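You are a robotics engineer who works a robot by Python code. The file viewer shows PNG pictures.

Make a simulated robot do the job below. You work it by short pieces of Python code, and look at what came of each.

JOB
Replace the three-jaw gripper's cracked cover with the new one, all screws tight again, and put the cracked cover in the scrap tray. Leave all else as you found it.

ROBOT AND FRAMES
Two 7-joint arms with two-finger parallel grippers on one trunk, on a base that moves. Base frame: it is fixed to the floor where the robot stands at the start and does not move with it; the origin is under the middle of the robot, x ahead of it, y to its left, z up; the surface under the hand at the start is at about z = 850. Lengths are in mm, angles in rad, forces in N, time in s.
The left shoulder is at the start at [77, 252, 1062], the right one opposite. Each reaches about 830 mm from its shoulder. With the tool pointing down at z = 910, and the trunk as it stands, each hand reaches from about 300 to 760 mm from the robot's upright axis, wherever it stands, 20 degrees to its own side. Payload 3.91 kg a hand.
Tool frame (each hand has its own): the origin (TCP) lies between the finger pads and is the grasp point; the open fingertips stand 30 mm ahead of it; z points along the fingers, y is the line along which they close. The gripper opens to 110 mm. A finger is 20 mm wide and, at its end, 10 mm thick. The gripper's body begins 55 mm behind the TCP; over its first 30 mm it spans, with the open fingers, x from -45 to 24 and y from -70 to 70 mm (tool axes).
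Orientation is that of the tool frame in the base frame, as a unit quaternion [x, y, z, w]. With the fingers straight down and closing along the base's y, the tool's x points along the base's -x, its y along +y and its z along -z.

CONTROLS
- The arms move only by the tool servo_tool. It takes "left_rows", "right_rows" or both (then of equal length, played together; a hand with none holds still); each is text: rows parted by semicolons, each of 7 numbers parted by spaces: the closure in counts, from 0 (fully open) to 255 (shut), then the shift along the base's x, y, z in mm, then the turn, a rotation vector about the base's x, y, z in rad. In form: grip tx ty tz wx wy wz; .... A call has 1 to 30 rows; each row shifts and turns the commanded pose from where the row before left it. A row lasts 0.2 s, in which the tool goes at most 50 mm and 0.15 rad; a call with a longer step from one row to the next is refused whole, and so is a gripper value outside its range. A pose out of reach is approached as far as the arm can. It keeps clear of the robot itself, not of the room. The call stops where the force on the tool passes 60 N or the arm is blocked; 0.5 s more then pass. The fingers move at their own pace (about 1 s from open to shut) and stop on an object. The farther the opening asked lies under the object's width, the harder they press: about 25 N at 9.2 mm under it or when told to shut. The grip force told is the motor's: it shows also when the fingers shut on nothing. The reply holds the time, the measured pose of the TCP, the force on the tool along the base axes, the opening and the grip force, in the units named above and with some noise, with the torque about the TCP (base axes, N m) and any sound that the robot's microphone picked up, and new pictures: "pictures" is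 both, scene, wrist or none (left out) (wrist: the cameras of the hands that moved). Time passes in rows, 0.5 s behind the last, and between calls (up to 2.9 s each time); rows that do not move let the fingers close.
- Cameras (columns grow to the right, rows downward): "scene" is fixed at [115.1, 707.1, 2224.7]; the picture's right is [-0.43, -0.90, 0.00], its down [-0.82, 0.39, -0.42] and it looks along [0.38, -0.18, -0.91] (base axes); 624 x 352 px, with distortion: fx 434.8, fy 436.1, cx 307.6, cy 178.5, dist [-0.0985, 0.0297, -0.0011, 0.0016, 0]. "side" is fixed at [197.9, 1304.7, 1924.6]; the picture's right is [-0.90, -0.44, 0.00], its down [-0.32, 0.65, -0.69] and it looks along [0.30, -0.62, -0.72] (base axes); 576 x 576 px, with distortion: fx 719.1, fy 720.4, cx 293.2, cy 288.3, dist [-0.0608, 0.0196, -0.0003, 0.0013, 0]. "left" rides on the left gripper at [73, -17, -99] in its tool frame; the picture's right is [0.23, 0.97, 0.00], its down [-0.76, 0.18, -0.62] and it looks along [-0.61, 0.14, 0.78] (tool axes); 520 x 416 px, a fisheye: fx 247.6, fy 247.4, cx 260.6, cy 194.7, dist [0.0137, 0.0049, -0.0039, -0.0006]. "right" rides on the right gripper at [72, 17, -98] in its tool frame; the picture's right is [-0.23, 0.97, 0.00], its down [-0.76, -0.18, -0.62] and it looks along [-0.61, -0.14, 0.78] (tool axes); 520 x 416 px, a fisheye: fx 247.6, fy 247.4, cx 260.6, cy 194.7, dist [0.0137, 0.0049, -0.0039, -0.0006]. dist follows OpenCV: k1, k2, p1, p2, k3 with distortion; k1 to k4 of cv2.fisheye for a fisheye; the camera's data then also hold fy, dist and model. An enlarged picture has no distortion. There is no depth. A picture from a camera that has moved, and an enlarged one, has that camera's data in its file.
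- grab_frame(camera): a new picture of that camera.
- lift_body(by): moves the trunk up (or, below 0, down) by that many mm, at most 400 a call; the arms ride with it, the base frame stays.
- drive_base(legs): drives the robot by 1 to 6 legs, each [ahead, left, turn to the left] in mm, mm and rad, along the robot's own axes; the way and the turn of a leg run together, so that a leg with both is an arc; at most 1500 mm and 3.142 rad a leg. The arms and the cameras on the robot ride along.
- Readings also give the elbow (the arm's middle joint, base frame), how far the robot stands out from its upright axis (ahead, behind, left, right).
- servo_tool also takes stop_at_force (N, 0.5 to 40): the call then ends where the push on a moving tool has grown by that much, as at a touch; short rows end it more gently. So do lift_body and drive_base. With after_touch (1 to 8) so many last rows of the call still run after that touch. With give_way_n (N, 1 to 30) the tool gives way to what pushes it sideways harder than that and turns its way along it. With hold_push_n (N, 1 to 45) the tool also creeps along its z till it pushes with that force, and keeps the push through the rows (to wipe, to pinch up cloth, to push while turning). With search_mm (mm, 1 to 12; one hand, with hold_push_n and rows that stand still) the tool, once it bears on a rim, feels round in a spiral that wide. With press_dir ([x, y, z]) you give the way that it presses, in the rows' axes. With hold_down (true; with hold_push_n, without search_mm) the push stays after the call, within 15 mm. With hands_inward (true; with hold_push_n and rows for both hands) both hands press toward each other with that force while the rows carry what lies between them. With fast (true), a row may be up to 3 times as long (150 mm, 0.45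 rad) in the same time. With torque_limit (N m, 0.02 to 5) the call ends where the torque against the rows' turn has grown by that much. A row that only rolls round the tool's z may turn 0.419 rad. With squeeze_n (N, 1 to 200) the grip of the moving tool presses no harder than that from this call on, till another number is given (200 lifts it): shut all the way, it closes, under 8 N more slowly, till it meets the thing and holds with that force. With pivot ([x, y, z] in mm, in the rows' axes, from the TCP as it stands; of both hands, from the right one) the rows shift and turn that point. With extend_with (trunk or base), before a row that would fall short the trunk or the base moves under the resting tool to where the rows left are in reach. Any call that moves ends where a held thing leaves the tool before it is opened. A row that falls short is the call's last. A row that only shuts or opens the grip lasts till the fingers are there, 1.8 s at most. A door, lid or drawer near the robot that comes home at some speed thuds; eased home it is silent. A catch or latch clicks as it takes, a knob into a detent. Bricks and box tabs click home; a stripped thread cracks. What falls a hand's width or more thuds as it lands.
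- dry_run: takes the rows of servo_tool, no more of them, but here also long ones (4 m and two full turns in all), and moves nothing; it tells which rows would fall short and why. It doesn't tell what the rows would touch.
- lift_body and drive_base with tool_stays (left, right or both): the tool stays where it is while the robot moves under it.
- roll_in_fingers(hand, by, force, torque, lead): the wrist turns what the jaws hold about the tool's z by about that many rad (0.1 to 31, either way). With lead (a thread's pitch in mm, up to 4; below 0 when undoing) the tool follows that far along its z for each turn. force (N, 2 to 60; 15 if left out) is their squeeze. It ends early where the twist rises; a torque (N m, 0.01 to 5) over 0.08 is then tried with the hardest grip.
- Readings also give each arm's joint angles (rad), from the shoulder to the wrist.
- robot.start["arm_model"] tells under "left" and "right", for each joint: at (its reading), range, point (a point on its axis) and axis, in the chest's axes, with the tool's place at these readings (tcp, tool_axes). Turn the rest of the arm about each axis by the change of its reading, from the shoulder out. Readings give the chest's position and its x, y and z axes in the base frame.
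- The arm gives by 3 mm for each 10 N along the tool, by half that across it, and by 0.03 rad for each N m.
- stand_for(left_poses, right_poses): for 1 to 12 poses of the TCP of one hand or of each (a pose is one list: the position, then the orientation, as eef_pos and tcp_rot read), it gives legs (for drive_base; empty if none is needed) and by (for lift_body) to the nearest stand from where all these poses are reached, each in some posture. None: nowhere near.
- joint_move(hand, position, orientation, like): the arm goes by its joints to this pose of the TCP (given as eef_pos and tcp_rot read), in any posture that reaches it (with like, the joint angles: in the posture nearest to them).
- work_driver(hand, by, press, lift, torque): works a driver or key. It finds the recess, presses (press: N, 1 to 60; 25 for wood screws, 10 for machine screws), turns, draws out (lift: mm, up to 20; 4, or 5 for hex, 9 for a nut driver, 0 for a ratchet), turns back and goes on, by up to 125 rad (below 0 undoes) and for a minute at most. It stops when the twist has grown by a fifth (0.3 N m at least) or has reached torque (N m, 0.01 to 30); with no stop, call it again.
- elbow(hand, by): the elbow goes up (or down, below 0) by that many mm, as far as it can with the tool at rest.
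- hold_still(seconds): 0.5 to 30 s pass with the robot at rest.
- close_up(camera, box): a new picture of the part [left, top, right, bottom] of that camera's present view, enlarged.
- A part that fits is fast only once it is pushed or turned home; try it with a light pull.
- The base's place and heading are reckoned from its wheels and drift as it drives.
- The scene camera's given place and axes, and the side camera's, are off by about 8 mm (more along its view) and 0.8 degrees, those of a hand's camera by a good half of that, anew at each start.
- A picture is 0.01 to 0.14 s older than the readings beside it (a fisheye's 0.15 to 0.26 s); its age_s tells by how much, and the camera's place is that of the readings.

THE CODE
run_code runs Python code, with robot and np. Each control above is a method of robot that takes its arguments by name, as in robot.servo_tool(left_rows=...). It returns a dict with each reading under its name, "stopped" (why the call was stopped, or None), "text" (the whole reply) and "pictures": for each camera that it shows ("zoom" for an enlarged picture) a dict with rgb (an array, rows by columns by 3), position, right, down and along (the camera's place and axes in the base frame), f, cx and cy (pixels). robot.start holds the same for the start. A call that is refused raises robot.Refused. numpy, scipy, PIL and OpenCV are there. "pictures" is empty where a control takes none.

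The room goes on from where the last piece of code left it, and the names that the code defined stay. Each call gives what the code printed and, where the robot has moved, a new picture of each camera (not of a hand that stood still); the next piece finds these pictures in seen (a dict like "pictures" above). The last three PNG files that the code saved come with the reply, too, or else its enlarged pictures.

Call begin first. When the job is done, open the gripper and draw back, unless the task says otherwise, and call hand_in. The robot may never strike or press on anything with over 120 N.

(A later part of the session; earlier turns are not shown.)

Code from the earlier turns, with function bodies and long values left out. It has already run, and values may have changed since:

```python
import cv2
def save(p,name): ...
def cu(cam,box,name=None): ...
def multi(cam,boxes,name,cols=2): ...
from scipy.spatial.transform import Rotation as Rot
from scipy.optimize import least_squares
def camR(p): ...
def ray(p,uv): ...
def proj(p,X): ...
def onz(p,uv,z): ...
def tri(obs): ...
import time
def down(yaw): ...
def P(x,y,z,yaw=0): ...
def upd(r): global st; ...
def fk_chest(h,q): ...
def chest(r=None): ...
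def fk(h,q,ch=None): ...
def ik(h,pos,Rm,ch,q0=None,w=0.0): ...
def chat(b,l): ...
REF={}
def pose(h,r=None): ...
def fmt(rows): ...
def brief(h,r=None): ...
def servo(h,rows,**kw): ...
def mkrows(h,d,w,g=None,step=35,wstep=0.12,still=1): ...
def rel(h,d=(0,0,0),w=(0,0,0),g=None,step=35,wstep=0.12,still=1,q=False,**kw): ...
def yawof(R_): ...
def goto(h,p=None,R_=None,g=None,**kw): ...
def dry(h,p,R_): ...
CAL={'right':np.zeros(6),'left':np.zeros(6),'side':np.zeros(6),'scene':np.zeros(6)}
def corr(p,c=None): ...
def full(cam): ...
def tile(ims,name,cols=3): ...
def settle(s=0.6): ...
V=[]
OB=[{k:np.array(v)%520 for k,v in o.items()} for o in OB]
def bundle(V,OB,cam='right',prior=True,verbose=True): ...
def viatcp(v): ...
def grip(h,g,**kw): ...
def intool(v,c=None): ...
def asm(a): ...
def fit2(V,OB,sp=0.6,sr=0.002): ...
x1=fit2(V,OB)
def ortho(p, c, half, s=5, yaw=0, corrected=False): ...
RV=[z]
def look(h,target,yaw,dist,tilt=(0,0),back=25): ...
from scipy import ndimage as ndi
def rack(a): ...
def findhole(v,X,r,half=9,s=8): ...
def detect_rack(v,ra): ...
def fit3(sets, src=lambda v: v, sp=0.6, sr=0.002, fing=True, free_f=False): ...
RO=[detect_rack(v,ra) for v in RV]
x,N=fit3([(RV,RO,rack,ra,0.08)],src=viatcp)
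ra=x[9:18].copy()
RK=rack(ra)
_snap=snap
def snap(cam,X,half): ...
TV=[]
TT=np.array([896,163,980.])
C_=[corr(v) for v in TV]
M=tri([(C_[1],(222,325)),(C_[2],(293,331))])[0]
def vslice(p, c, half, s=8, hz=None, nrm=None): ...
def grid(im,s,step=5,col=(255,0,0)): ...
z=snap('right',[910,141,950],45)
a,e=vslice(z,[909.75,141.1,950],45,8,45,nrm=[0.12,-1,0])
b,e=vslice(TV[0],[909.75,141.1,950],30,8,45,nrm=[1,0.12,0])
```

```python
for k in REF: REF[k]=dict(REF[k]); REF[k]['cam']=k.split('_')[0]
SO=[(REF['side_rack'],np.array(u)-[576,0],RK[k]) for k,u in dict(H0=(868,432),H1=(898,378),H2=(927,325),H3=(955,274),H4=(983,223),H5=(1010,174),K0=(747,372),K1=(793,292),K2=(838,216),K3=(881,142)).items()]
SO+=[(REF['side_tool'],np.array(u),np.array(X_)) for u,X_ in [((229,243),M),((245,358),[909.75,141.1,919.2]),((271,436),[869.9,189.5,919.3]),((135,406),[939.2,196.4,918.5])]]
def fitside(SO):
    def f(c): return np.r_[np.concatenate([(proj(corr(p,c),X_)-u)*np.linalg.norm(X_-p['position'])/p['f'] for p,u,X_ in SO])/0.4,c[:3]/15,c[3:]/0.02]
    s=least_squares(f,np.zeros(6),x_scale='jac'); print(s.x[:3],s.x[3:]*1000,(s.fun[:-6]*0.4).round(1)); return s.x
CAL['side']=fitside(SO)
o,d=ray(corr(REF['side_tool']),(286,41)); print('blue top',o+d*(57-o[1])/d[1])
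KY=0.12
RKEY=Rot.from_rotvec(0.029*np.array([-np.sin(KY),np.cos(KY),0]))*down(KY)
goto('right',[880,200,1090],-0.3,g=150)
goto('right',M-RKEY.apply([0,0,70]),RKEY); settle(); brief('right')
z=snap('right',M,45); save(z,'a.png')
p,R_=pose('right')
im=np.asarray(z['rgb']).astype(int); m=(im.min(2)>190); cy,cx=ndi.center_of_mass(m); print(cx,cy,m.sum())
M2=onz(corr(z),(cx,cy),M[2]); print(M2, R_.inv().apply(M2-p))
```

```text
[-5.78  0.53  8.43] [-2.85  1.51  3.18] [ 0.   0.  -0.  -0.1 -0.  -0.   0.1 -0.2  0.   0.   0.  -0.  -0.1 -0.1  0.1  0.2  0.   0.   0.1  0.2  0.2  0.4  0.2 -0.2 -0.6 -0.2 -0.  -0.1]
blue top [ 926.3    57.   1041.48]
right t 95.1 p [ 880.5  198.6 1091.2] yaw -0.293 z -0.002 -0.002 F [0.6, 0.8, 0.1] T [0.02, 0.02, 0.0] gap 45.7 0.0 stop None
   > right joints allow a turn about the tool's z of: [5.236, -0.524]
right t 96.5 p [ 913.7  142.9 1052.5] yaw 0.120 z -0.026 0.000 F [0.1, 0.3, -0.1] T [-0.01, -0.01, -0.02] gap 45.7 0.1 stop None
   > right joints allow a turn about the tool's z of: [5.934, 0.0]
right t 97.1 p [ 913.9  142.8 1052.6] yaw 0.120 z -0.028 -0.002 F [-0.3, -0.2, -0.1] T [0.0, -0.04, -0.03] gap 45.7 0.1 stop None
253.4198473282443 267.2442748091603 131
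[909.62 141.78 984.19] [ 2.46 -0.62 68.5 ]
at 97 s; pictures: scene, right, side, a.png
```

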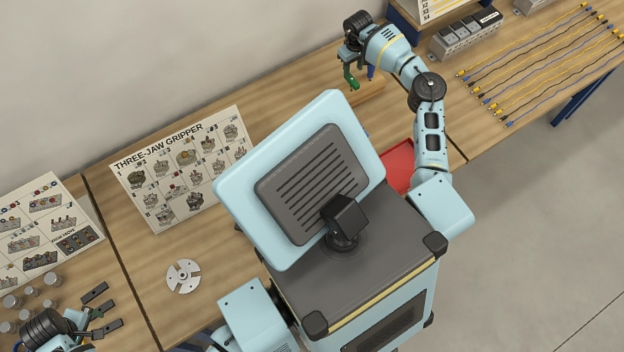

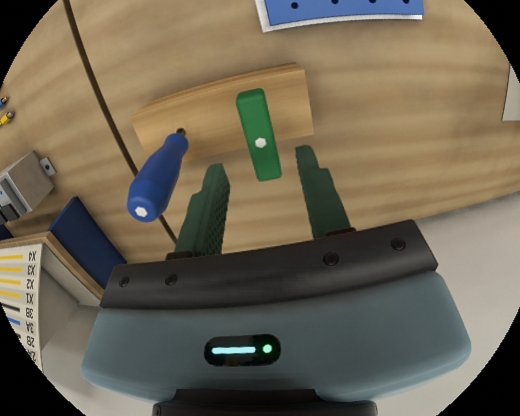

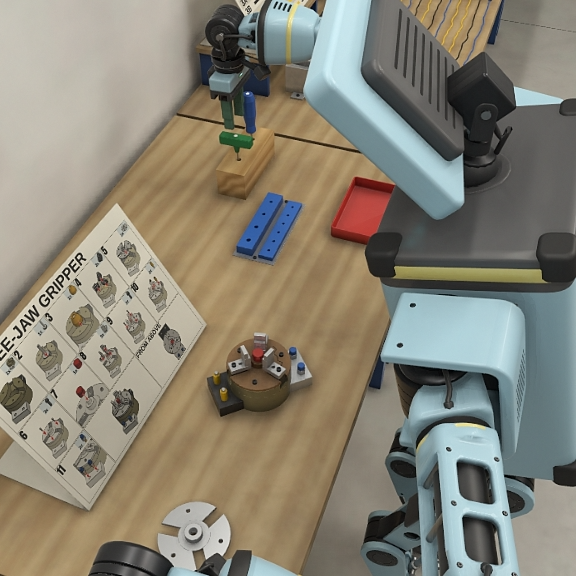

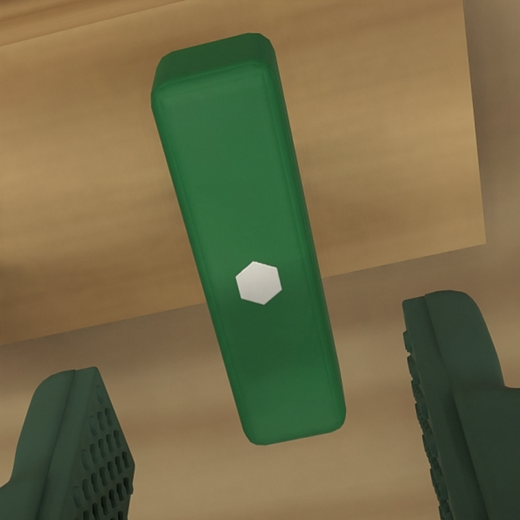

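```python
def markpx(z):
    im=np.asarray(z['rgb']).astype(int); m=(im[...,2]>125)&(im[...,0]>125); lab,n=ndi.label(m); k=np.argmax(np.bincount(lab.ravel())[1:])+1
    cy,cx=ndi.center_of_mass(lab==k); return cx,cy
u=markpx(z); print(u)
M2=onz(corr(z),u,M[2]); print(M2, R_.inv().apply(M2-p))
print(tri([(C_[1],markpx(TV[1])),(C_[2],(293,331)),(corr(z),u),(corr(REF['side_tool']),(229,243))]))
o=ortho(z,M2-[0,0,2],50,8,yaw=0.12); save(grid(o,8),'a.png')
```

```text
(np.float64(258.28896797153027), np.float64(282.31886120996444))
[912.68 142.33 984.19] [-0.64 -0.43 68.41]
(array([913.18, 142.37, 984.33]), [0.27, 0.35, 0.52, 0.51])
at 97 s; pictures: a.png
```

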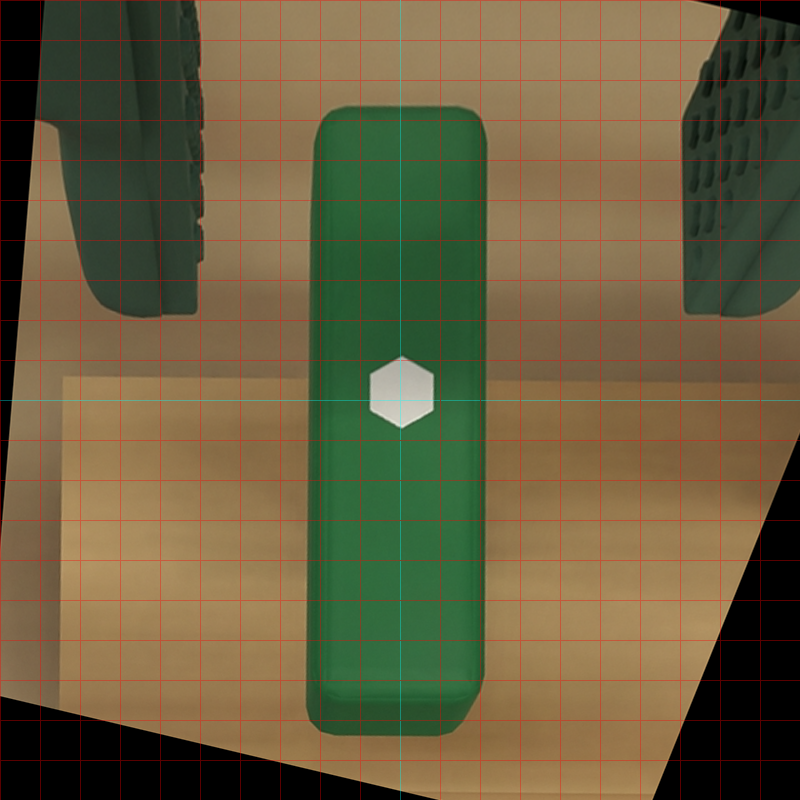

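```python
M=np.array([913.0,142.35,984.3])
r=goto('right',M+RKEY.apply([0,0,-20]),RKEY,stop_at_force=8); settle(); 
z=snap('right',M,30); u=markpx(z); p,R_=pose('right'); M2=onz(corr(z),u,M[2]); print(M2, R_.inv().apply(M2-p))
r=goto('right',M2+RKEY.apply([0,0,11]),RKEY,stop_at_force=8); settle(); brief('right')
z=snap('right',M,30); u=markpx(z); p,R_=pose('right'); M2=onz(corr(z),u,M[2]); print(M2, R_.inv().apply(M2-p))
tile([z,snap('side',[915,120,990],80)],'a.png')
```

```text
right t 99.3 p [ 913.3  143.4 1004.9] yaw 0.120 z -0.028 -0.002 F [0.4, 0.1, -0.7] T [-0.03, -0.03, 0.01] gap 45.7 0.1 stop None
   > right joints allow a turn about the tool's z of: [5.934, 0.0]
[913.6  142.42 984.3 ] [-0.75 -1.14 20.69]
right t 101.6 p [914.9 143.4 973.1] yaw 0.120 z -0.030 -0.008 F [-0.1, -0.5, 0.2] T [0.01, 0.01, 0.02] gap 45.7 0.1 stop None
   > right joints allow a turn about the tool's z of: [5.934, 0.0]
right t 102.2 p [914.6 143.5 973.1] yaw 0.120 z -0.030 -0.008 F [-0.4, 0.4, 0.2] T [0.01, 0.01, 0.0] gap 45.7 0.1 stop None
[943.99 135.99 984.3 ] [-27.93 -11.02 -12.01]
at 102 s; pictures: scene, right, side, a.png
```

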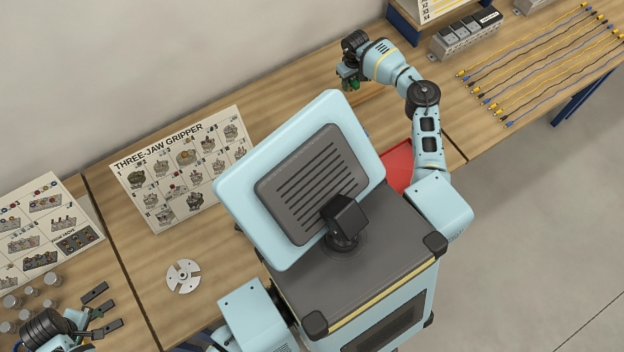

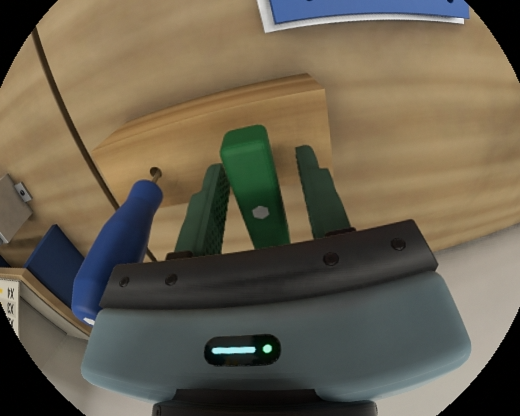

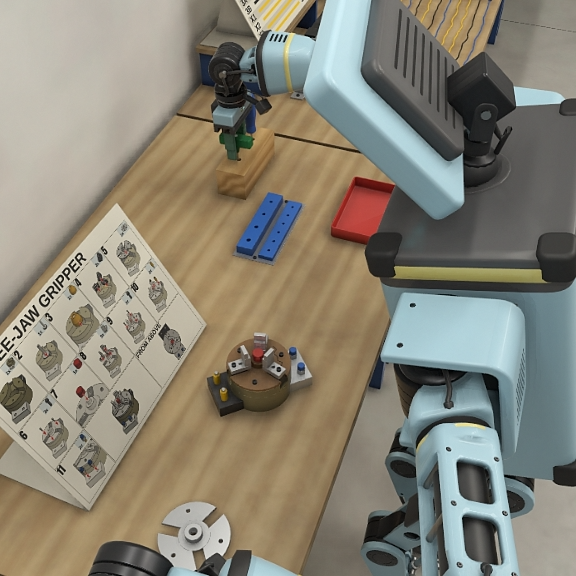

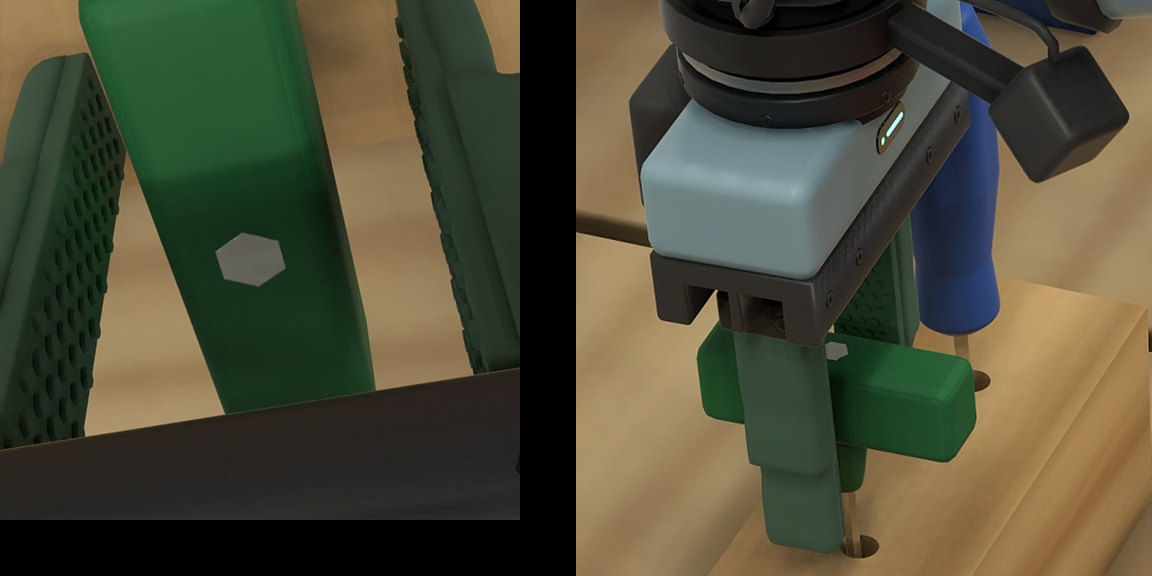

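```python
M2=onz(corr(z),(250.5,260),M[2]); e=R_.inv().apply(M2-p); print(M2,e)
rel('right',R_.apply([e[0],e[1],0]),(RKEY*R_.inv()).as_rotvec(),still=2); 
z=snap('right',M,30); p,R_=pose('right')
def markpx(z,c=(260,260)):
    im=np.asarray(z['rgb']).astype(float); g=im[...,1]+1; m=(im[...,2]/g>0.85)&(im[...,0]/g>0.85)&(im[...,0]/g<1.15)&(g>60); lab,n=ndi.label(ndi.binary_opening(m,iterations=2))
    cs=np.array(ndi.center_of_mass(m,lab,range(1,n+1)))[:,::-1]; k=np.argmin(np.linalg.norm(cs-c,axis=1)); return cs[k]
u=markpx(z); M2=onz(corr(z),u,M[2]); print(u,M2,R_.inv().apply(M2-p))
```

```text
[916.34 142.99 984.3 ] [ -1.33  -0.76 -11.24]
right t 102.9 p [914.  140.5 973.2] yaw 0.118 z -0.028 -0.002 F [1.0, 0.0, -0.2] T [0.01, -0.04, -0.01] gap 45.7 0.1 stop None
   > right joints allow a turn about the tool's z of: [5.934, 0.0]
[252.49 257.69] [913.75 140.95 984.3 ] [  0.51   0.49 -11.09]
at 103 s; pictures: scene, side, 233_zoom.png
```

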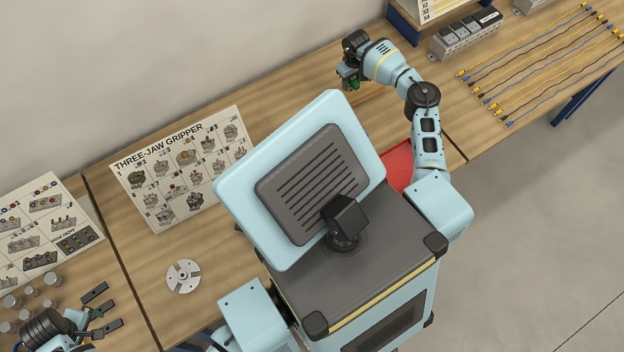

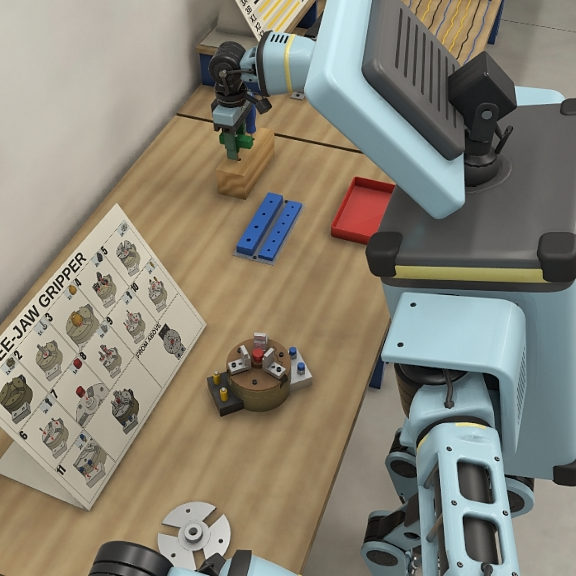

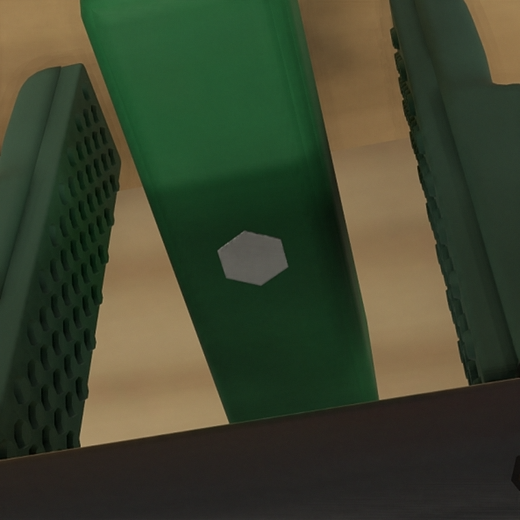

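```python
grip('right',255,squeeze_n=200); settle(); brief('right'); KEYGRASP=pose('right')
z=snap('right',M,30); p,R_=pose('right'); u=markpx(z); print(u,R_.inv().apply(onz(corr(z),u,M[2])-p))
r=rel('right',RKEY.apply([0,0,-25]),stop_at_force=12)
if not r['stopped']: r=rel('right',[0,0,75],stop_at_force=12)
settle(); p,R_=pose('right')
tile([snap('right',p+R_.apply([0,0,70]),60),snap('side',p+R_.apply([0,0,70]),100)],'a.png')
```

```text
right t 104.5 p [914.  140.6 973.2] yaw 0.118 z -0.028 -0.002 F [0.6, 0.0, -0.7] T [-0.04, 0.02, -0.02] gap 21.4 25.1 stop None
[246.13 262.16] [ -0.01  -0.43 -11.11]
right t 106.0 p [914.  141.2 996.5] yaw 0.120 z -0.030 -0.002 F [-0.5, 0.1, -0.8] T [0.01, 0.07, 0.01] gap 21.4 25.1 stop None
   > right joints allow a turn about the tool's z of: [5.934, 0.0]
right t 109.5 p [ 915.8  141.2 1072.9] yaw 0.120 z -0.030 -0.002 F [0.0, -0.1, -0.6] T [-0.02, 0.0, 0.0] gap 21.4 25.1 stop None
   > right joints allow a turn about the tool's z of: [5.934, 0.0]
at 110 s; pictures: scene, right, side, a.png
```

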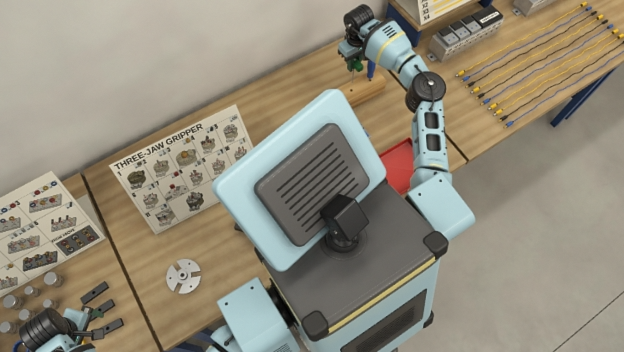

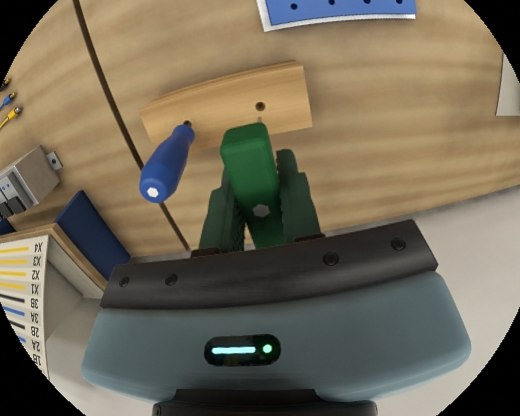

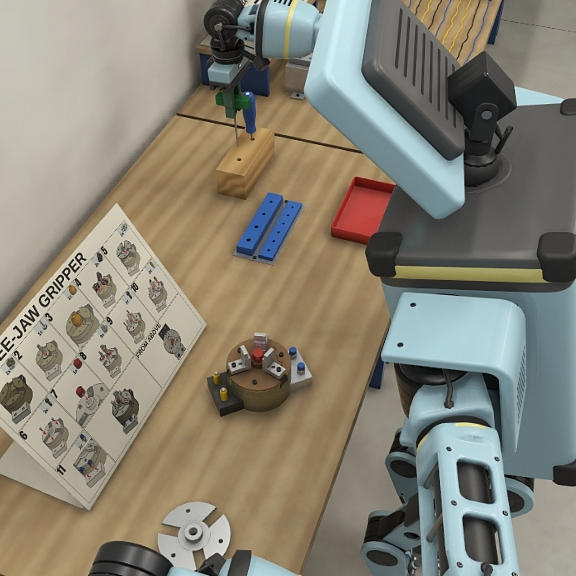

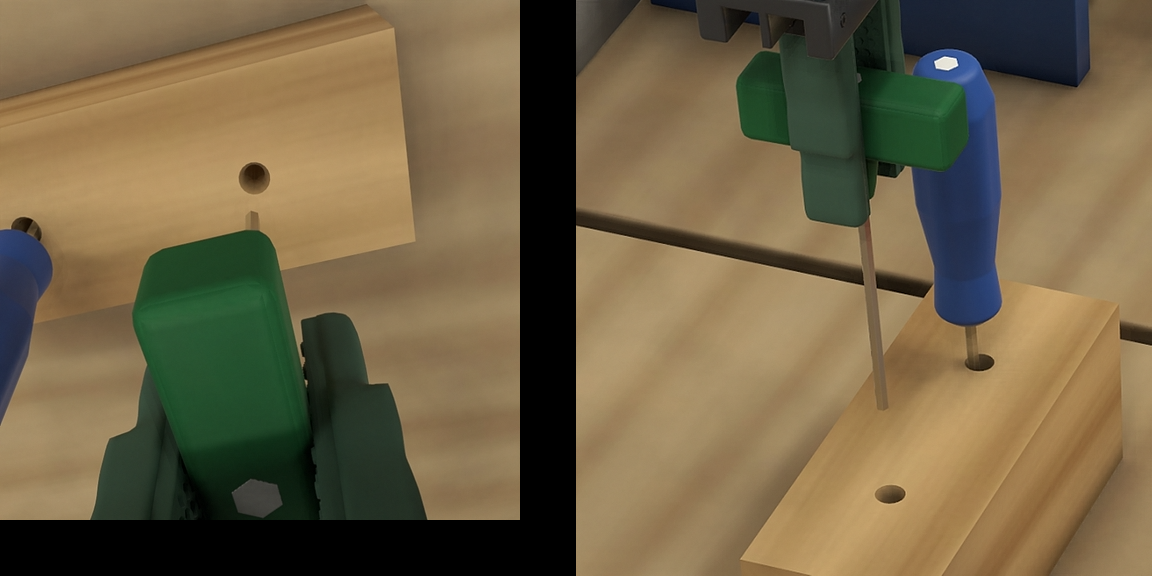

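```python
goto('right',[800,280,1110],-0.3); goto('right',[660,520,1060],-0.2); settle()
KV=[]
for yaw in (-0.2,-1.4,-2.9):
    goto('right',[660,520,1060],yaw,q=True); settle(); p,R_=pose('right'); brief('right')
    KV.append((snap('right',p+R_.apply([0,0,112]),22),snap('side',p+R_.apply([0,0,95]),50),p,R_))
tile([k[0] for k in KV]+[k[1] for k in KV],'a.png')
for k in KV:
    print(proj(corr(k[0]),k[2]+k[3].apply([0,0,112])),proj(corr(k[1]),k[2]+k[3].apply([0,0,112])))
```

```text
right t 111.9 p [ 801.9  279.2 1112.3] yaw -0.299 z 0.001 0.004 F [0.0, -1.1, -0.5] T [0.02, 0.01, -0.05] gap 21.4 25.2 stop None
   > right joints allow a turn about the tool's z of: [4.887, -1.047]
right t 114.3 p [ 658.2  519.8 1058.7] yaw -0.206 z -0.001 -0.006 F [0.0, 0.1, -0.6] T [-0.02, -0.01, 0.01] gap 21.4 24.5 stop None
   > right joints allow a turn about the tool's z of: [4.189, -1.745]
right t 116.0 p [ 659.8  519.5 1058.5] yaw -0.200 z 0.006 0.003 F [0.0, -0.2, -0.5] T [0.02, 0.03, -0.01] gap 21.4 25.0 stop None
right t 119.0 p [ 660.7  522.3 1061.1] yaw -1.398 z 0.001 0.002 F [-0.1, -0.1, -1.2] T [0.01, 0.0, 0.0] gap 21.4 24.6 stop None
right t 122.6 p [ 659.8  520.3 1059.2] yaw -2.899 z 0.006 0.003 F [-0.2, 0.0, 0.6] T [-0.01, -0.03, 0.03] gap 21.4 24.5 stop None
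[270.31 268.77] [294.1  353.82]
[270.31 286.27] [295.49 358.1 ]
[278.31 260.27] [292.39 353.97]
at 123 s; pictures: scene, right, side, a.png
```

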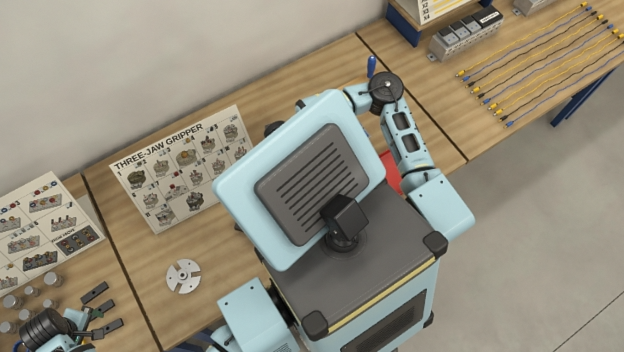

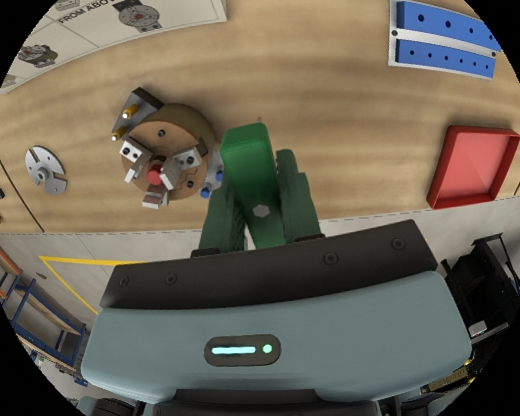

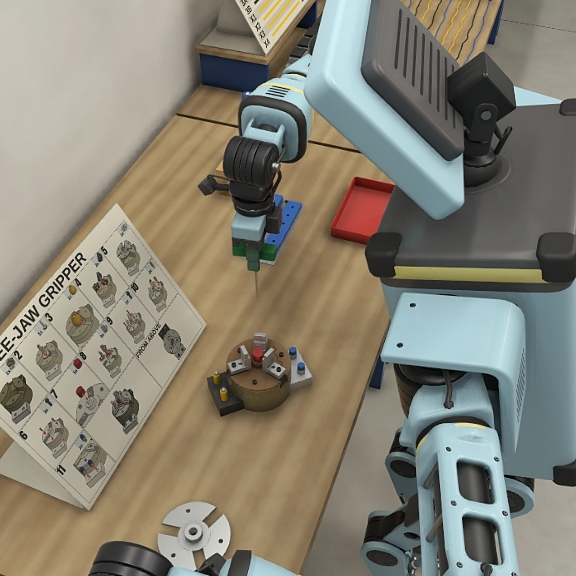

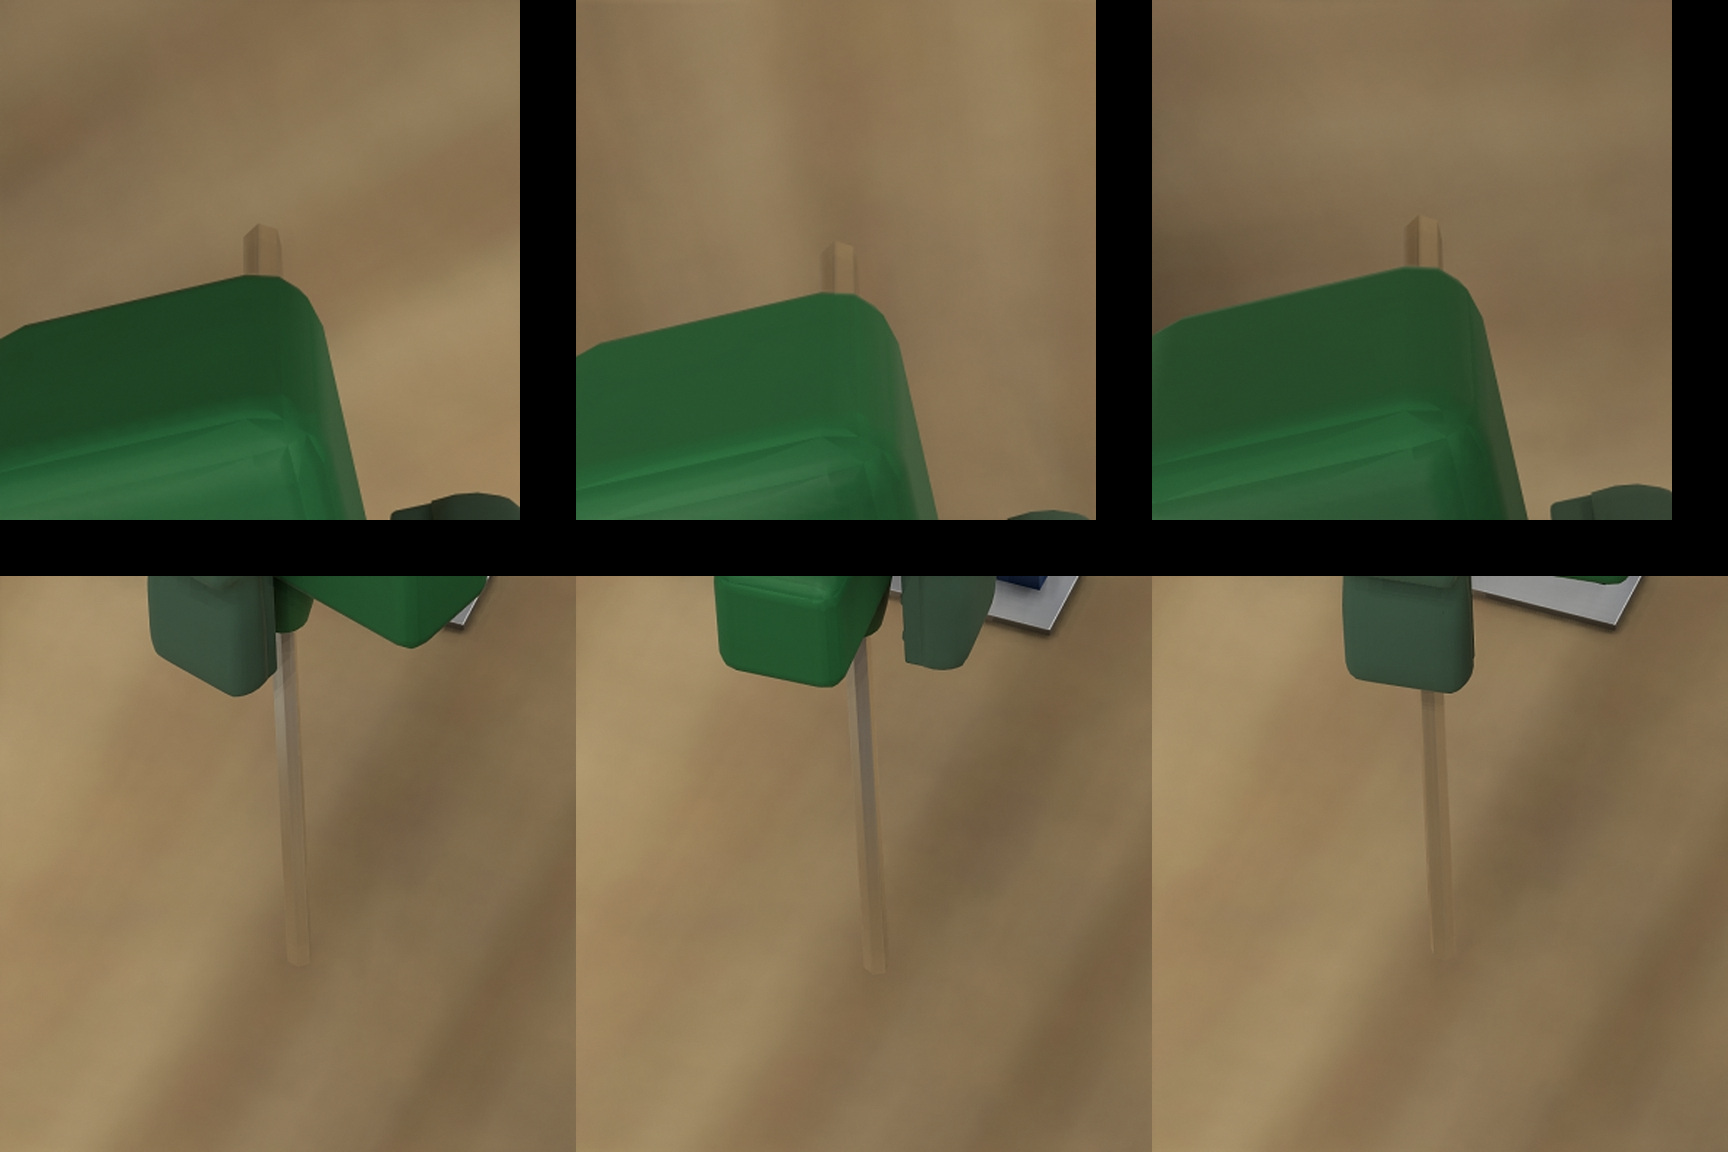

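```python
def ftip(t):
    e=[]
    for k,uh,us in zip(KV,[(263,241),(264.5,258),(271.5,232.5)],[(298,382),(298,390),(291,381)]):
        Pw=k[2]+k[3].apply(t); e+=list((proj(corr(k[0]),Pw)-uh)/8.7/0.2)+list((proj(corr(k[1]),Pw)-us)/5.76/0.8)
    return e
s=least_squares(ftip,[0,0,118]); TIP=s.x; print(TIP,s.fun)
AV=[]
for p,yaw in [([640,600,1120],-2.6),([600,600,1120],-1.2),([640,640,1120],0.12)]:
    goto('right',[pose('right')[0][0],pose('right')[0][1],1120],q=True)
    goto('right',p,yaw,q=True); settle(); brief('right'); AV.append(snap('right',[597,640,930],72))
tile(AV,'a.png')
```

```text
[  0.76  -0.57 119.16] [ 0.48 -0.06  0.58 -0.13 -0.38  0.23  0.16 -0.13  0.19 -0.06 -0.49  0.47]
right t 125.2 p [ 639.9  601.4 1119.3] yaw -2.605 z -0.001 -0.004 F [-0.2, 0.1, -1.6] T [0.0, 0.02, -0.03] gap 21.4 25.1 stop None
right t 129.1 p [ 600.8  599.6 1119.1] yaw -1.194 z 0.001 -0.003 F [0.5, -0.5, -0.5] T [0.02, 0.03, 0.04] gap 21.4 25.3 stop None
right t 133.0 p [ 639.4  639.9 1119.7] yaw 0.118 z -0.004 0.002 F [0.9, 0.2, -1.2] T [0.01, -0.02, -0.01] gap 21.4 25.2 stop None
at 133 s; pictures: scene, right, side, a.png
```

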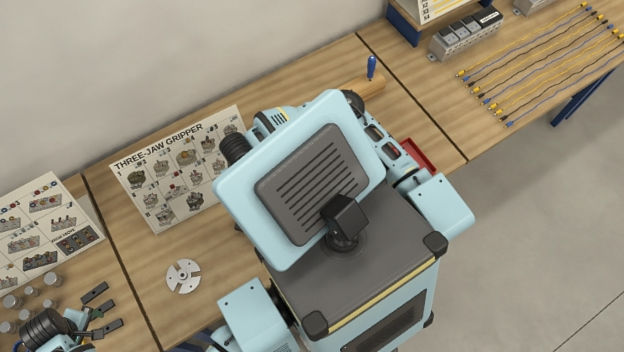

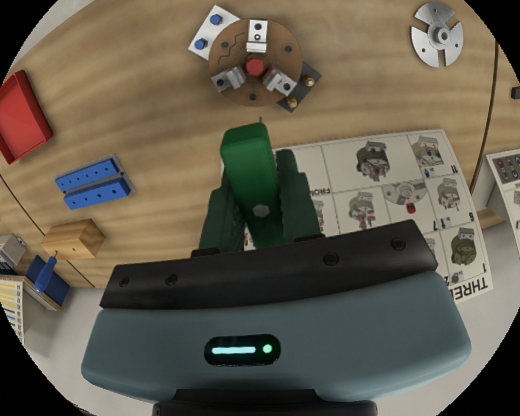

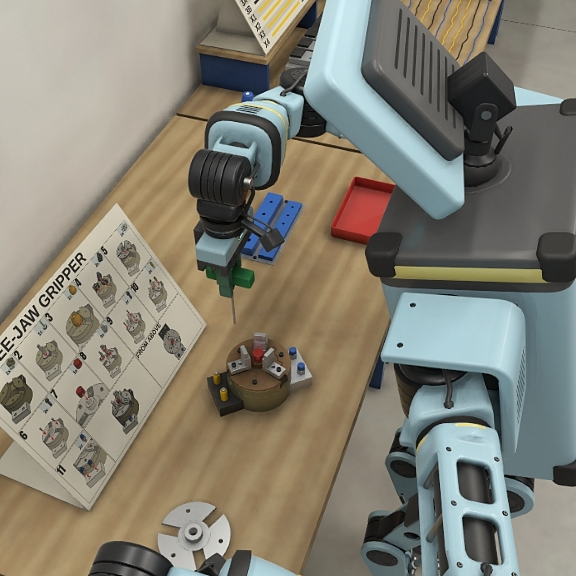

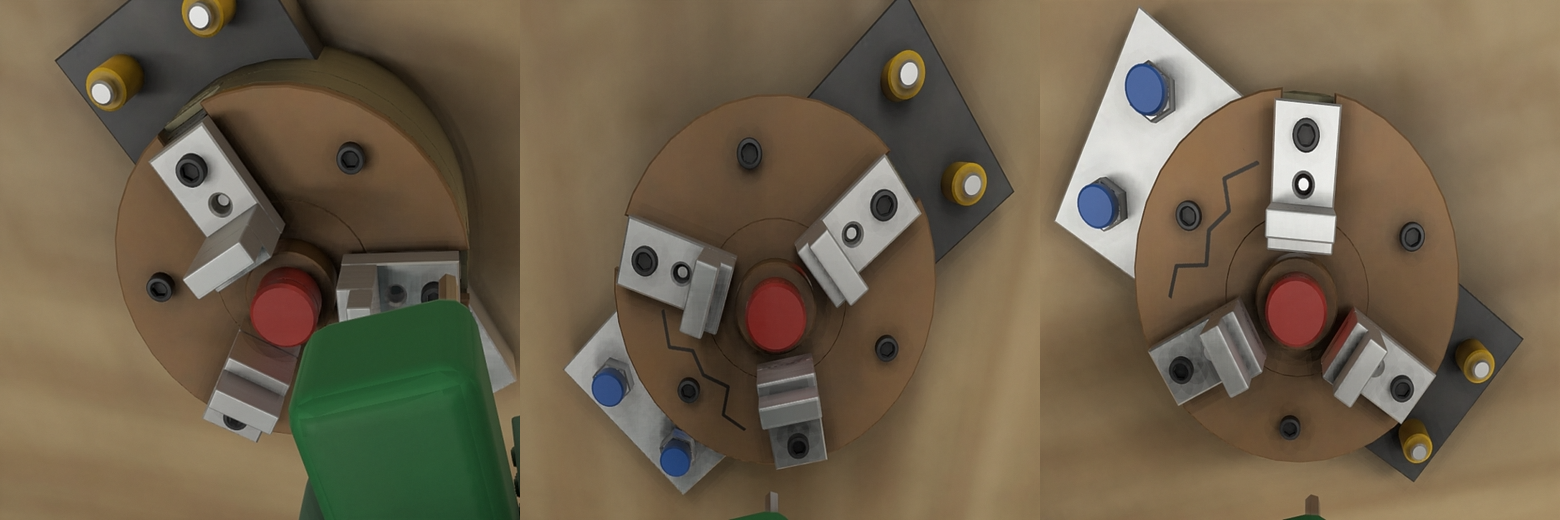

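```python
AO=[dict(F2=(191,171),C1=(350,159),C2=(160,288),cap=(286,313),S0=(101,93),S1=(198,18)),
dict(F0=(644,261),F2=(883,205),F1=(798,446),C2=(749,153),C1=(886,348),C0=(688,391),cap=(776,316),S0=(909,75),S1=(972,186),B0=(608,387),B1=(675,460)),
dict(F0=(1306,134),F1=(1180,370),F2=(1402,389),C0=(1188,215),C2=(1411,236),C1=(1290,428),cap=(1296,312),B0=(1145,88),B1=(1098,204),S0=(1481,370),S1=(1417,448))]
AO=[{k:np.array(v)%520 for k,v in o.items()} for o in AO]
x,N=fit3([(AV,AO,asm,x1[6:20],0.25),(V,OB,asm,x1[6:20],0.25),(RV,RO,rack,ra,0.08)],src=viatcp)
aa=x[9:23].copy(); print(asm(aa))
def circ(c,r,n=24,a0=0,a1=2*np.pi):
    a=np.linspace(a0,a1,n,endpoint=False)+(a1-a0)/n/2
    return np.array(c)+r*np.stack([np.cos(a),np.sin(a),0*a],1),np.stack([-np.sin(a),np.cos(a),0*a],1)
def cyl(c,r,h,cam,n=12):
    d=np.array(c)[:2]-cam[:2]; b=np.arctan2(d[1],d[0])
    P1,T1=circ(c,r,n,b-1.45,b+1.45); P2,T2=circ(np.array(c)-[0,0,h],r,n,b+np.pi-1.45,b+np.pi+1.45)
    return np.r_[P1,P2],np.r_[T1,T2]
def seg(a,b,n=8):
    a=np.array(a,float);b=np.array(b,float); t=(np.arange(n)+0.5)/n
    return a+t[:,None]*(b-a),np.tile((b-a)/np.linalg.norm(b-a),(n,1))
def cat(L): return np.concatenate([l[0] for l in L]),np.concatenate([l[1] for l in L])
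def edges(cc,Pw,Tw,rng):
    if '_f' not in cc: cc['_f']=cv2.GaussianBlur(np.log(np.asarray(cc['rgb']).astype(np.float32)+25),(0,0),0.8)
    im=cc['_f']; u=proj(cc,Pw); t=proj(cc,Pw+0.1*Tw)-u; t/=np.linalg.norm(t,axis=1)[:,None]; n=np.stack([-t[:,1],t[:,0]],1)
    sc=cc['f']/np.linalg.norm(Pw-cc['position'],axis=1).mean(); m=max(2.,rng*sc); ks=np.arange(-m,m+0.01,0.25)
    S_=0
    for o in(-1,0,1):
        Q=(u[:,None]+ks[None,:,None]*n[:,None]+o*t[:,None]).astype(np.float32)
        S_=S_+cv2.remap(im,Q[...,0],Q[...,1],cv2.INTER_LINEAR)/3
    g=np.linalg.norm(S_[:,4:]-S_[:,:-4],axis=2); kk=ks[2:-2]; g2=g*np.exp(-0.25*(kk/m)**2); j=g2.argmax(1); w=g[np.arange(len(j)),j]
    H,W=im.shape[:2]; ok=(j>0)&(j<len(kk)-1)&(w>0.045)&(u[:,0]>m)&(u[:,0]<W-m)&(u[:,1]>m)&(u[:,1]<H-m)
    return u+kk[j][:,None]*n,n,ok,sc
def efit(views,model,x0,sig,rngs=(2.5,1.5,0.8,0.5),pvsig=None,draw=None,verbose=False):
    # model(x,campos)->(P,T); sig prior sd; pvsig: per-view camera pose noise (mm, rad)
    cs=[corr(v) for v in views]; x0=np.array(x0,float); nx=len(x0); sig=np.array(sig,float)
    x=np.r_[x0,np.zeros(6*len(cs) if pvsig else 0)]
    def cam(i,x):
        if not pvsig: return cs[i]
        nn=x[nx+6*i:nx+6*i+6]; c=dict(cs[i]); T=views[i]['tcp'][0] if 'tcp' in views[i] else c['position']; Rn=Rot.from_rotvec(nn[3:]).as_matrix()
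        c['position']=T+Rn@(c['position']-T)+nn[:3]; c['right'],c['down'],c['along']=camR(c)@Rn.T; return c
    for c in cs: c['_f']=cv2.GaussianBlur(np.log(np.asarray(c['rgb']).astype(np.float32)+25),(0,0),0.8)
    for rng in rngs:
        E=[edges(cam(i,x),*model(x[:nx],cs[i]['position']),rng) for i in range(len(cs))]
        def res(y): return [(((proj(cam(i,y),model(y[:nx],cs[i]['position'])[0])-q)*n).sum(1)/sc)[ok] for i,(q,n,ok,sc) in enumerate(E)]
        def f(y):
            r=np.concatenate(res(y)); s_=rng*0.3; r=np.sign(r)*np.sqrt(np.log1p((r/s_)**2))*s_/0.15
            pr=(y[nx:].reshape(-1,6)/([pvsig[0]]*3+[pvsig[1]]*3)).ravel() if pvsig else []
            return np.r_[r,(y[:nx]-x0)/sig,pr]
        x=least_squares(f,x,x_scale='jac',max_nfev=15).x
    rr=res(x); info=[(int((abs(r)<0.25).sum()),len(e[2]),round(float(np.median(abs(r))),2)) for r,e in zip(rr,E)]
    if verbose: print('inliers/total/med',info); 
    if verbose and pvsig: print(x[nx:].reshape(-1,6)*[1,1,1,1e3,1e3,1e3])
    if draw:
        ims=[]
        for i in range(len(cs)):
            im=np.asarray(cs[i]['rgb']).copy()
            for u in proj(cam(i,x),model(x[:nx],cs[i]['position'])[0]): cv2.circle(im,(int(u[0]*8),int(u[1]*8)),8,(0,255,0),-1,cv2.LINE_AA,3)
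            ims.append(im)
        tile(ims,draw)
    efit.cams=[cam(i,x) for i in range(len(cs))]; efit.info=info; efit.pv=x[nx:].reshape(-1,6)
    return x[:nx]
def amodel(a,cam):
    X=asm(a[:14]); Rc,zcov,rh,hh,rcap,rbl,rse=a[14:]; L=[]; c=np.array([a[0],a[1],0])
    for k in range(3):
        b=a[2]+k*2*np.pi/3; L.append(circ(c+[0,0,zcov],Rc,20,b+0.3,b+2*np.pi/3-0.3))
        L.append(cyl(X['C%d'%k],rh,hh,cam)); L.append(cyl(X['F%d'%k],rh,hh,cam))
    L+=[circ(X['cap'],rcap),circ(X['B0'],rbl,16),circ(X['B1'],rbl,16),circ(X['S0'],rse,12),circ(X['S1'],rse,12)]
    return cat(L)
am=np.r_[aa,57,aa[4]-4.5,4.25,4.5,10,6,3]
am=efit(AV[1:],amodel,am,[2,2,.02]+[0.7]*11+[2,1,.3,.5,1,1,1],pvsig=(0.7,0.002),draw='a.png',verbose=True); print(am)
```

```text
cost 360 439 rms [0.29 0.24 0.04 0.09]
cal [ -0.79  -3.13 -11.25] [7.94 1.55 5.89] sd [0.18 0.14 0.37] [0.76 1.07 0.94] hw,pad,f [9.65 0.73 0.  ]
model [596.19 638.98   0.86  42.93 920.59  45.01 935.33 943.92  73.53  19.13 892.05  72.71  18.74 903.9  596.69 638.9    0.85  42.95 921.16  44.95 936.25 946.19
  72.79  19.08 896.32  72.86  18.96 904.55 747.07 251.39   0.11  30.   860.48  48.03  45.   870.36   2.49]
noise sd [0.45 0.59 0.52 1.11 1.13 1.48]
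{'F2': array([625.7 , 672.97, 935.33]), 'F0': array([552.01, 647.54, 935.33]), 'F1': array([610.87, 596.44, 935.33]), 'C0': array([568.05, 606.56, 920.59]), 'C1': array([638.34, 630.82, 920.59]), 'C2': array([582.19, 679.57, 920.59]), 'cap': array([596.19, 638.98, 943.92]), 'B0': array([533.54, 596.  , 892.05]), 'B1': array([562.43, 570.92, 892.05]), 'S0': array([629.72, 706.18, 903.9 ]), 'S1': array([658.01, 681.61, 903.9 ])}
inliers/total/med [(243, 284, 0.06), (245, 284, 0.07)]
[[ 0.36  0.13  0.11 -0.39 -1.23 -2.65]
 [-0.34 -0.19 -0.44  1.2  -3.17  2.6 ]]
[596.25 638.83   0.86  43.28 919.41  45.28 934.4  945.05  73.92  19.26 894.36  73.42  19.12 902.49  56.51 916.9    4.1    4.13   9.04   6.04   2.76]
at 133 s; pictures: a.png
```

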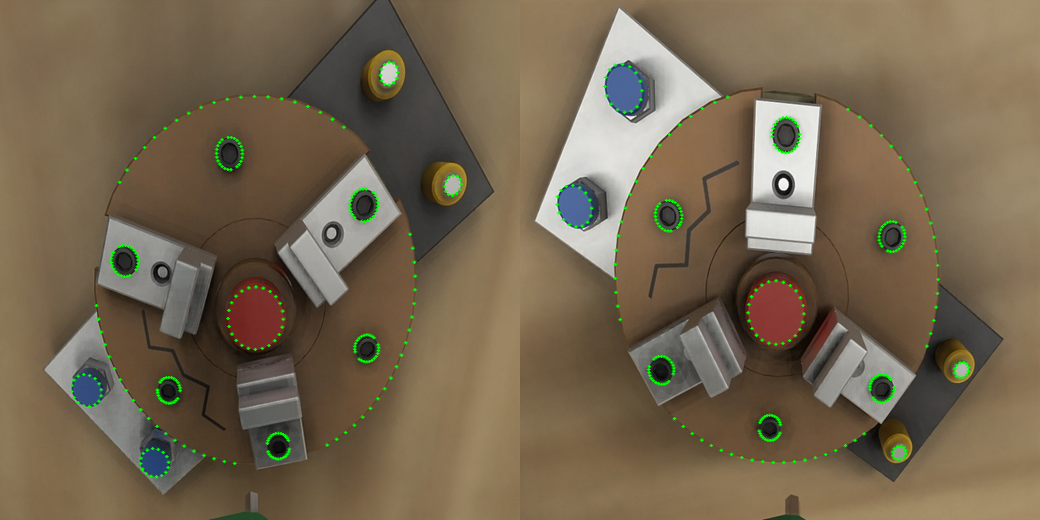

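```python
am[:14]=x[23:37]; am[15]=916.3
ALLV=[viatcp(v) for v in V]+AV[1:]
t=time.time()
am=efit(ALLV,amodel,am,[2,2,.02]+[1.5]*11+[2,1.5,.3,.7,1,1,1],pvsig=(0.7,0.002),rngs=(2,1.2,0.7,0.5),draw='a.png',verbose=True); print(am, am[2], time.time()-t)
AX=asm(am[:14]); print(AX)
# finger geometry by triangulating corners in corrected cameras
cs=efit.cams
print('F0 top corners',tri([(cs[2],(232,320)),(cs[0],(235,318))]))
tile([grid(vslice(cs_,[*am[:2],930],60,8,45,nrm=n_)[0],8) for cs_,n_ in [(REF['side_asm'],None)]],'b.png')
```

```text
inliers/total/med [(246, 284, 0.06), (232, 284, 0.06), (242, 284, 0.04), (212, 284, 0.06), (221, 284, 0.06), (217, 284, 0.07), (239, 284, 0.06), (244, 284, 0.05), (223, 284, 0.09), (244, 284, 0.08)]
[[-0.98  0.42 -0.43 -0.28 -2.09  0.56]
 [-0.54 -0.83  0.12  1.15 -1.55  0.49]
 [ 0.24  0.85  0.03  0.93 -3.34 -0.16]
 [-0.13 -0.46 -0.54 -3.65 -0.58 -1.28]
 [ 0.54  0.79 -0.74 -3.19  0.92  1.36]
 [-0.53 -0.01  1.17 -2.18  2.6   0.27]
 [ 0.26  0.51 -1.36 -2.21  3.29  2.77]
 [ 0.25 -0.9   0.18 -6.06 -2.29 -0.36]
 [ 0.71 -0.11  0.68 -0.88 -1.21 -4.77]
 [ 0.27 -0.3  -0.03  0.7  -3.22  0.94]]
[596.62 638.75   0.85  43.03 921.81  45.02 936.75 947.47  73.02  19.01 896.69  73.02  19.01 904.55  56.41 917.77   4.05   4.29   9.04   6.44   2.71] 0.854565048315479 97.55377292633057
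{'F2': array([626.18, 672.71, 936.75]), 'F0': array([552.43, 647.37, 936.75]), 'F1': array([611.25, 596.17, 936.75]), 'C0': array([568.37, 606.29, 921.81]), 'C1': array([638.86, 630.51, 921.81]), 'C2': array([582.64, 679.44, 921.81]), 'cap': array([596.62, 638.75, 947.47]), 'B0': array([534.34, 596.15, 896.69]), 'B1': array([563.01, 571.19, 896.69]), 'S0': array([630.22, 706.31, 904.55]), 'S1': array([658.9 , 681.35, 904.55])}
F0 top corners (array([573.99, 633.44, 963.93]), [0.13, 0.13])
at 133 s; pictures: b.png
```

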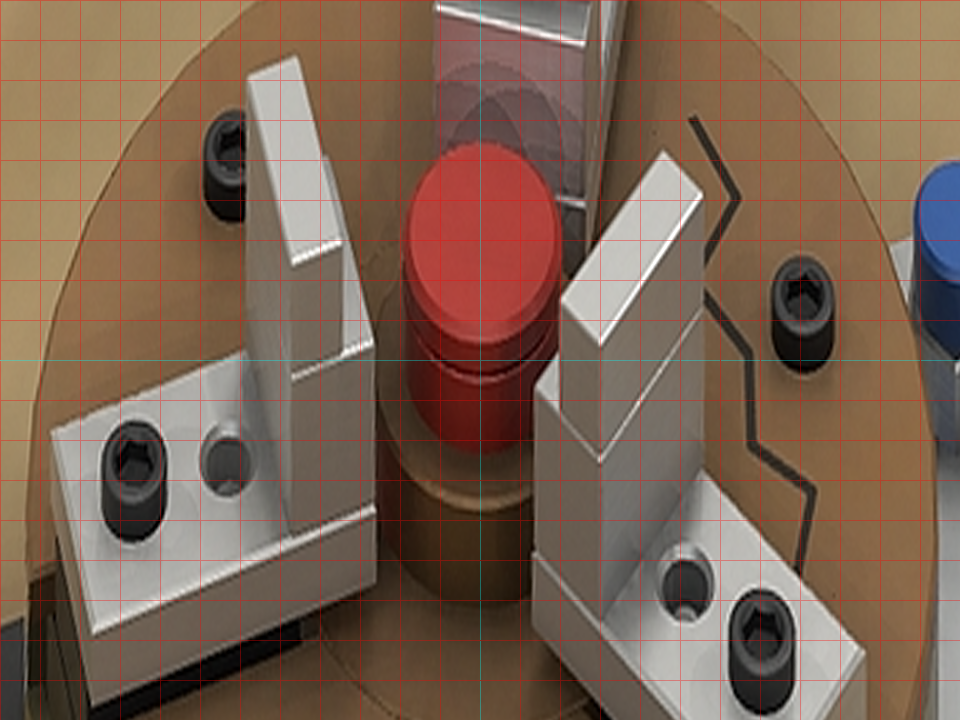

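```python
PRESENT=dict(cover=True,C0=True,C1=True,C2=True,F0=True,F1=True,F2=True,cap=True)
def amodel2(d,cam):
    a=am.copy(); a[0]+=d[0]; a[1]+=d[1]; a[2]+=d[3]
    X=asm(a[:14]); Rc,zcov,rh,hh,rcap,rbl,rse=a[14:]; L=[]; c=np.array([a[0],a[1],0])
    for k in range(3):
        b=a[2]+k*2*np.pi/3
        if PRESENT['cover']: L.append(circ(c+[0,0,zcov],Rc,24,b+0.3,b+2*np.pi/3-0.3))
        for n in('C%d'%k,'F%d'%k):
            if PRESENT[n]: L.append(cyl(X[n],rh,hh,cam,8))
    if PRESENT['cap']: L.append(circ(X['cap'],rcap))
    L+=[circ(X['B0'],rbl,16),circ(X['B1'],rbl,16),circ(X['S0'],rse,12),circ(X['S1'],rse,12)]
    P_,T_=cat(L); return P_+[0,0,d[2]],T_
def locate(name=None,cam='right',half=72,z=None):
    z=z or snap(cam,[am[0],am[1],925],half)
    d=efit([z],amodel2,np.zeros(4),[3,3,1.2,0.02],rngs=(3,2,1,0.6),draw=name)
    a=am[:14].copy(); a[0]+=d[0];a[1]+=d[1];a[2]+=d[3]
    X={k:v+[0,0,d[2]] for k,v in asm(a).items()}; X['c']=np.array([a[0],a[1],am[15]+d[2]]); X['th']=a[2]; X['d']=d
    print('locate',d[:3],'dth %.4f'%d[3],efit.info); locate.z=z
    return X
def tipw():
    p,R_=pose('right'); return p+R_.apply(TIP)
def tipto(Pt,yaw,**kw):
    R_=down(yaw); return goto('right',np.array(Pt)-R_.apply(TIP),R_,**kw)
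tipto(AX['F0']+[0,0,55],-1.4); 
tipto(AX['F0']+[0,0,12],-1.4,stop_at_force=5); settle()
X=locate('a.png'); print('tip-screw',tipw()-X['F0'])
tile([snap('right',tipw(),20),snap('side',tipw(),50)],'b.png')
```

```text
right t 136.0 p [ 555.3  646.2 1110.6] yaw -1.398 z -0.002 0.001 F [0.8, -0.5, -0.4] T [-0.02, 0.0, -0.01] gap 21.4 25.2 stop None
   > right joints allow a turn about the tool's z of: [2.967, -3.142]
right t 138.2 p [ 550.5  647.1 1067.1] yaw -1.402 z -0.003 0.003 F [-0.2, 0.3, -0.5] T [0.0, 0.06, 0.0] gap 21.4 25.3 stop None
   > right joints allow a turn about the tool's z of: [2.793, -3.142]
locate [-1.77  0.9  -1.33] dth 0.0014 [(160, 248, 0.08)]
tip-screw [-1.2  -0.15 12.23]
at 139 s; pictures: scene, right, side, a.png, b.png
```

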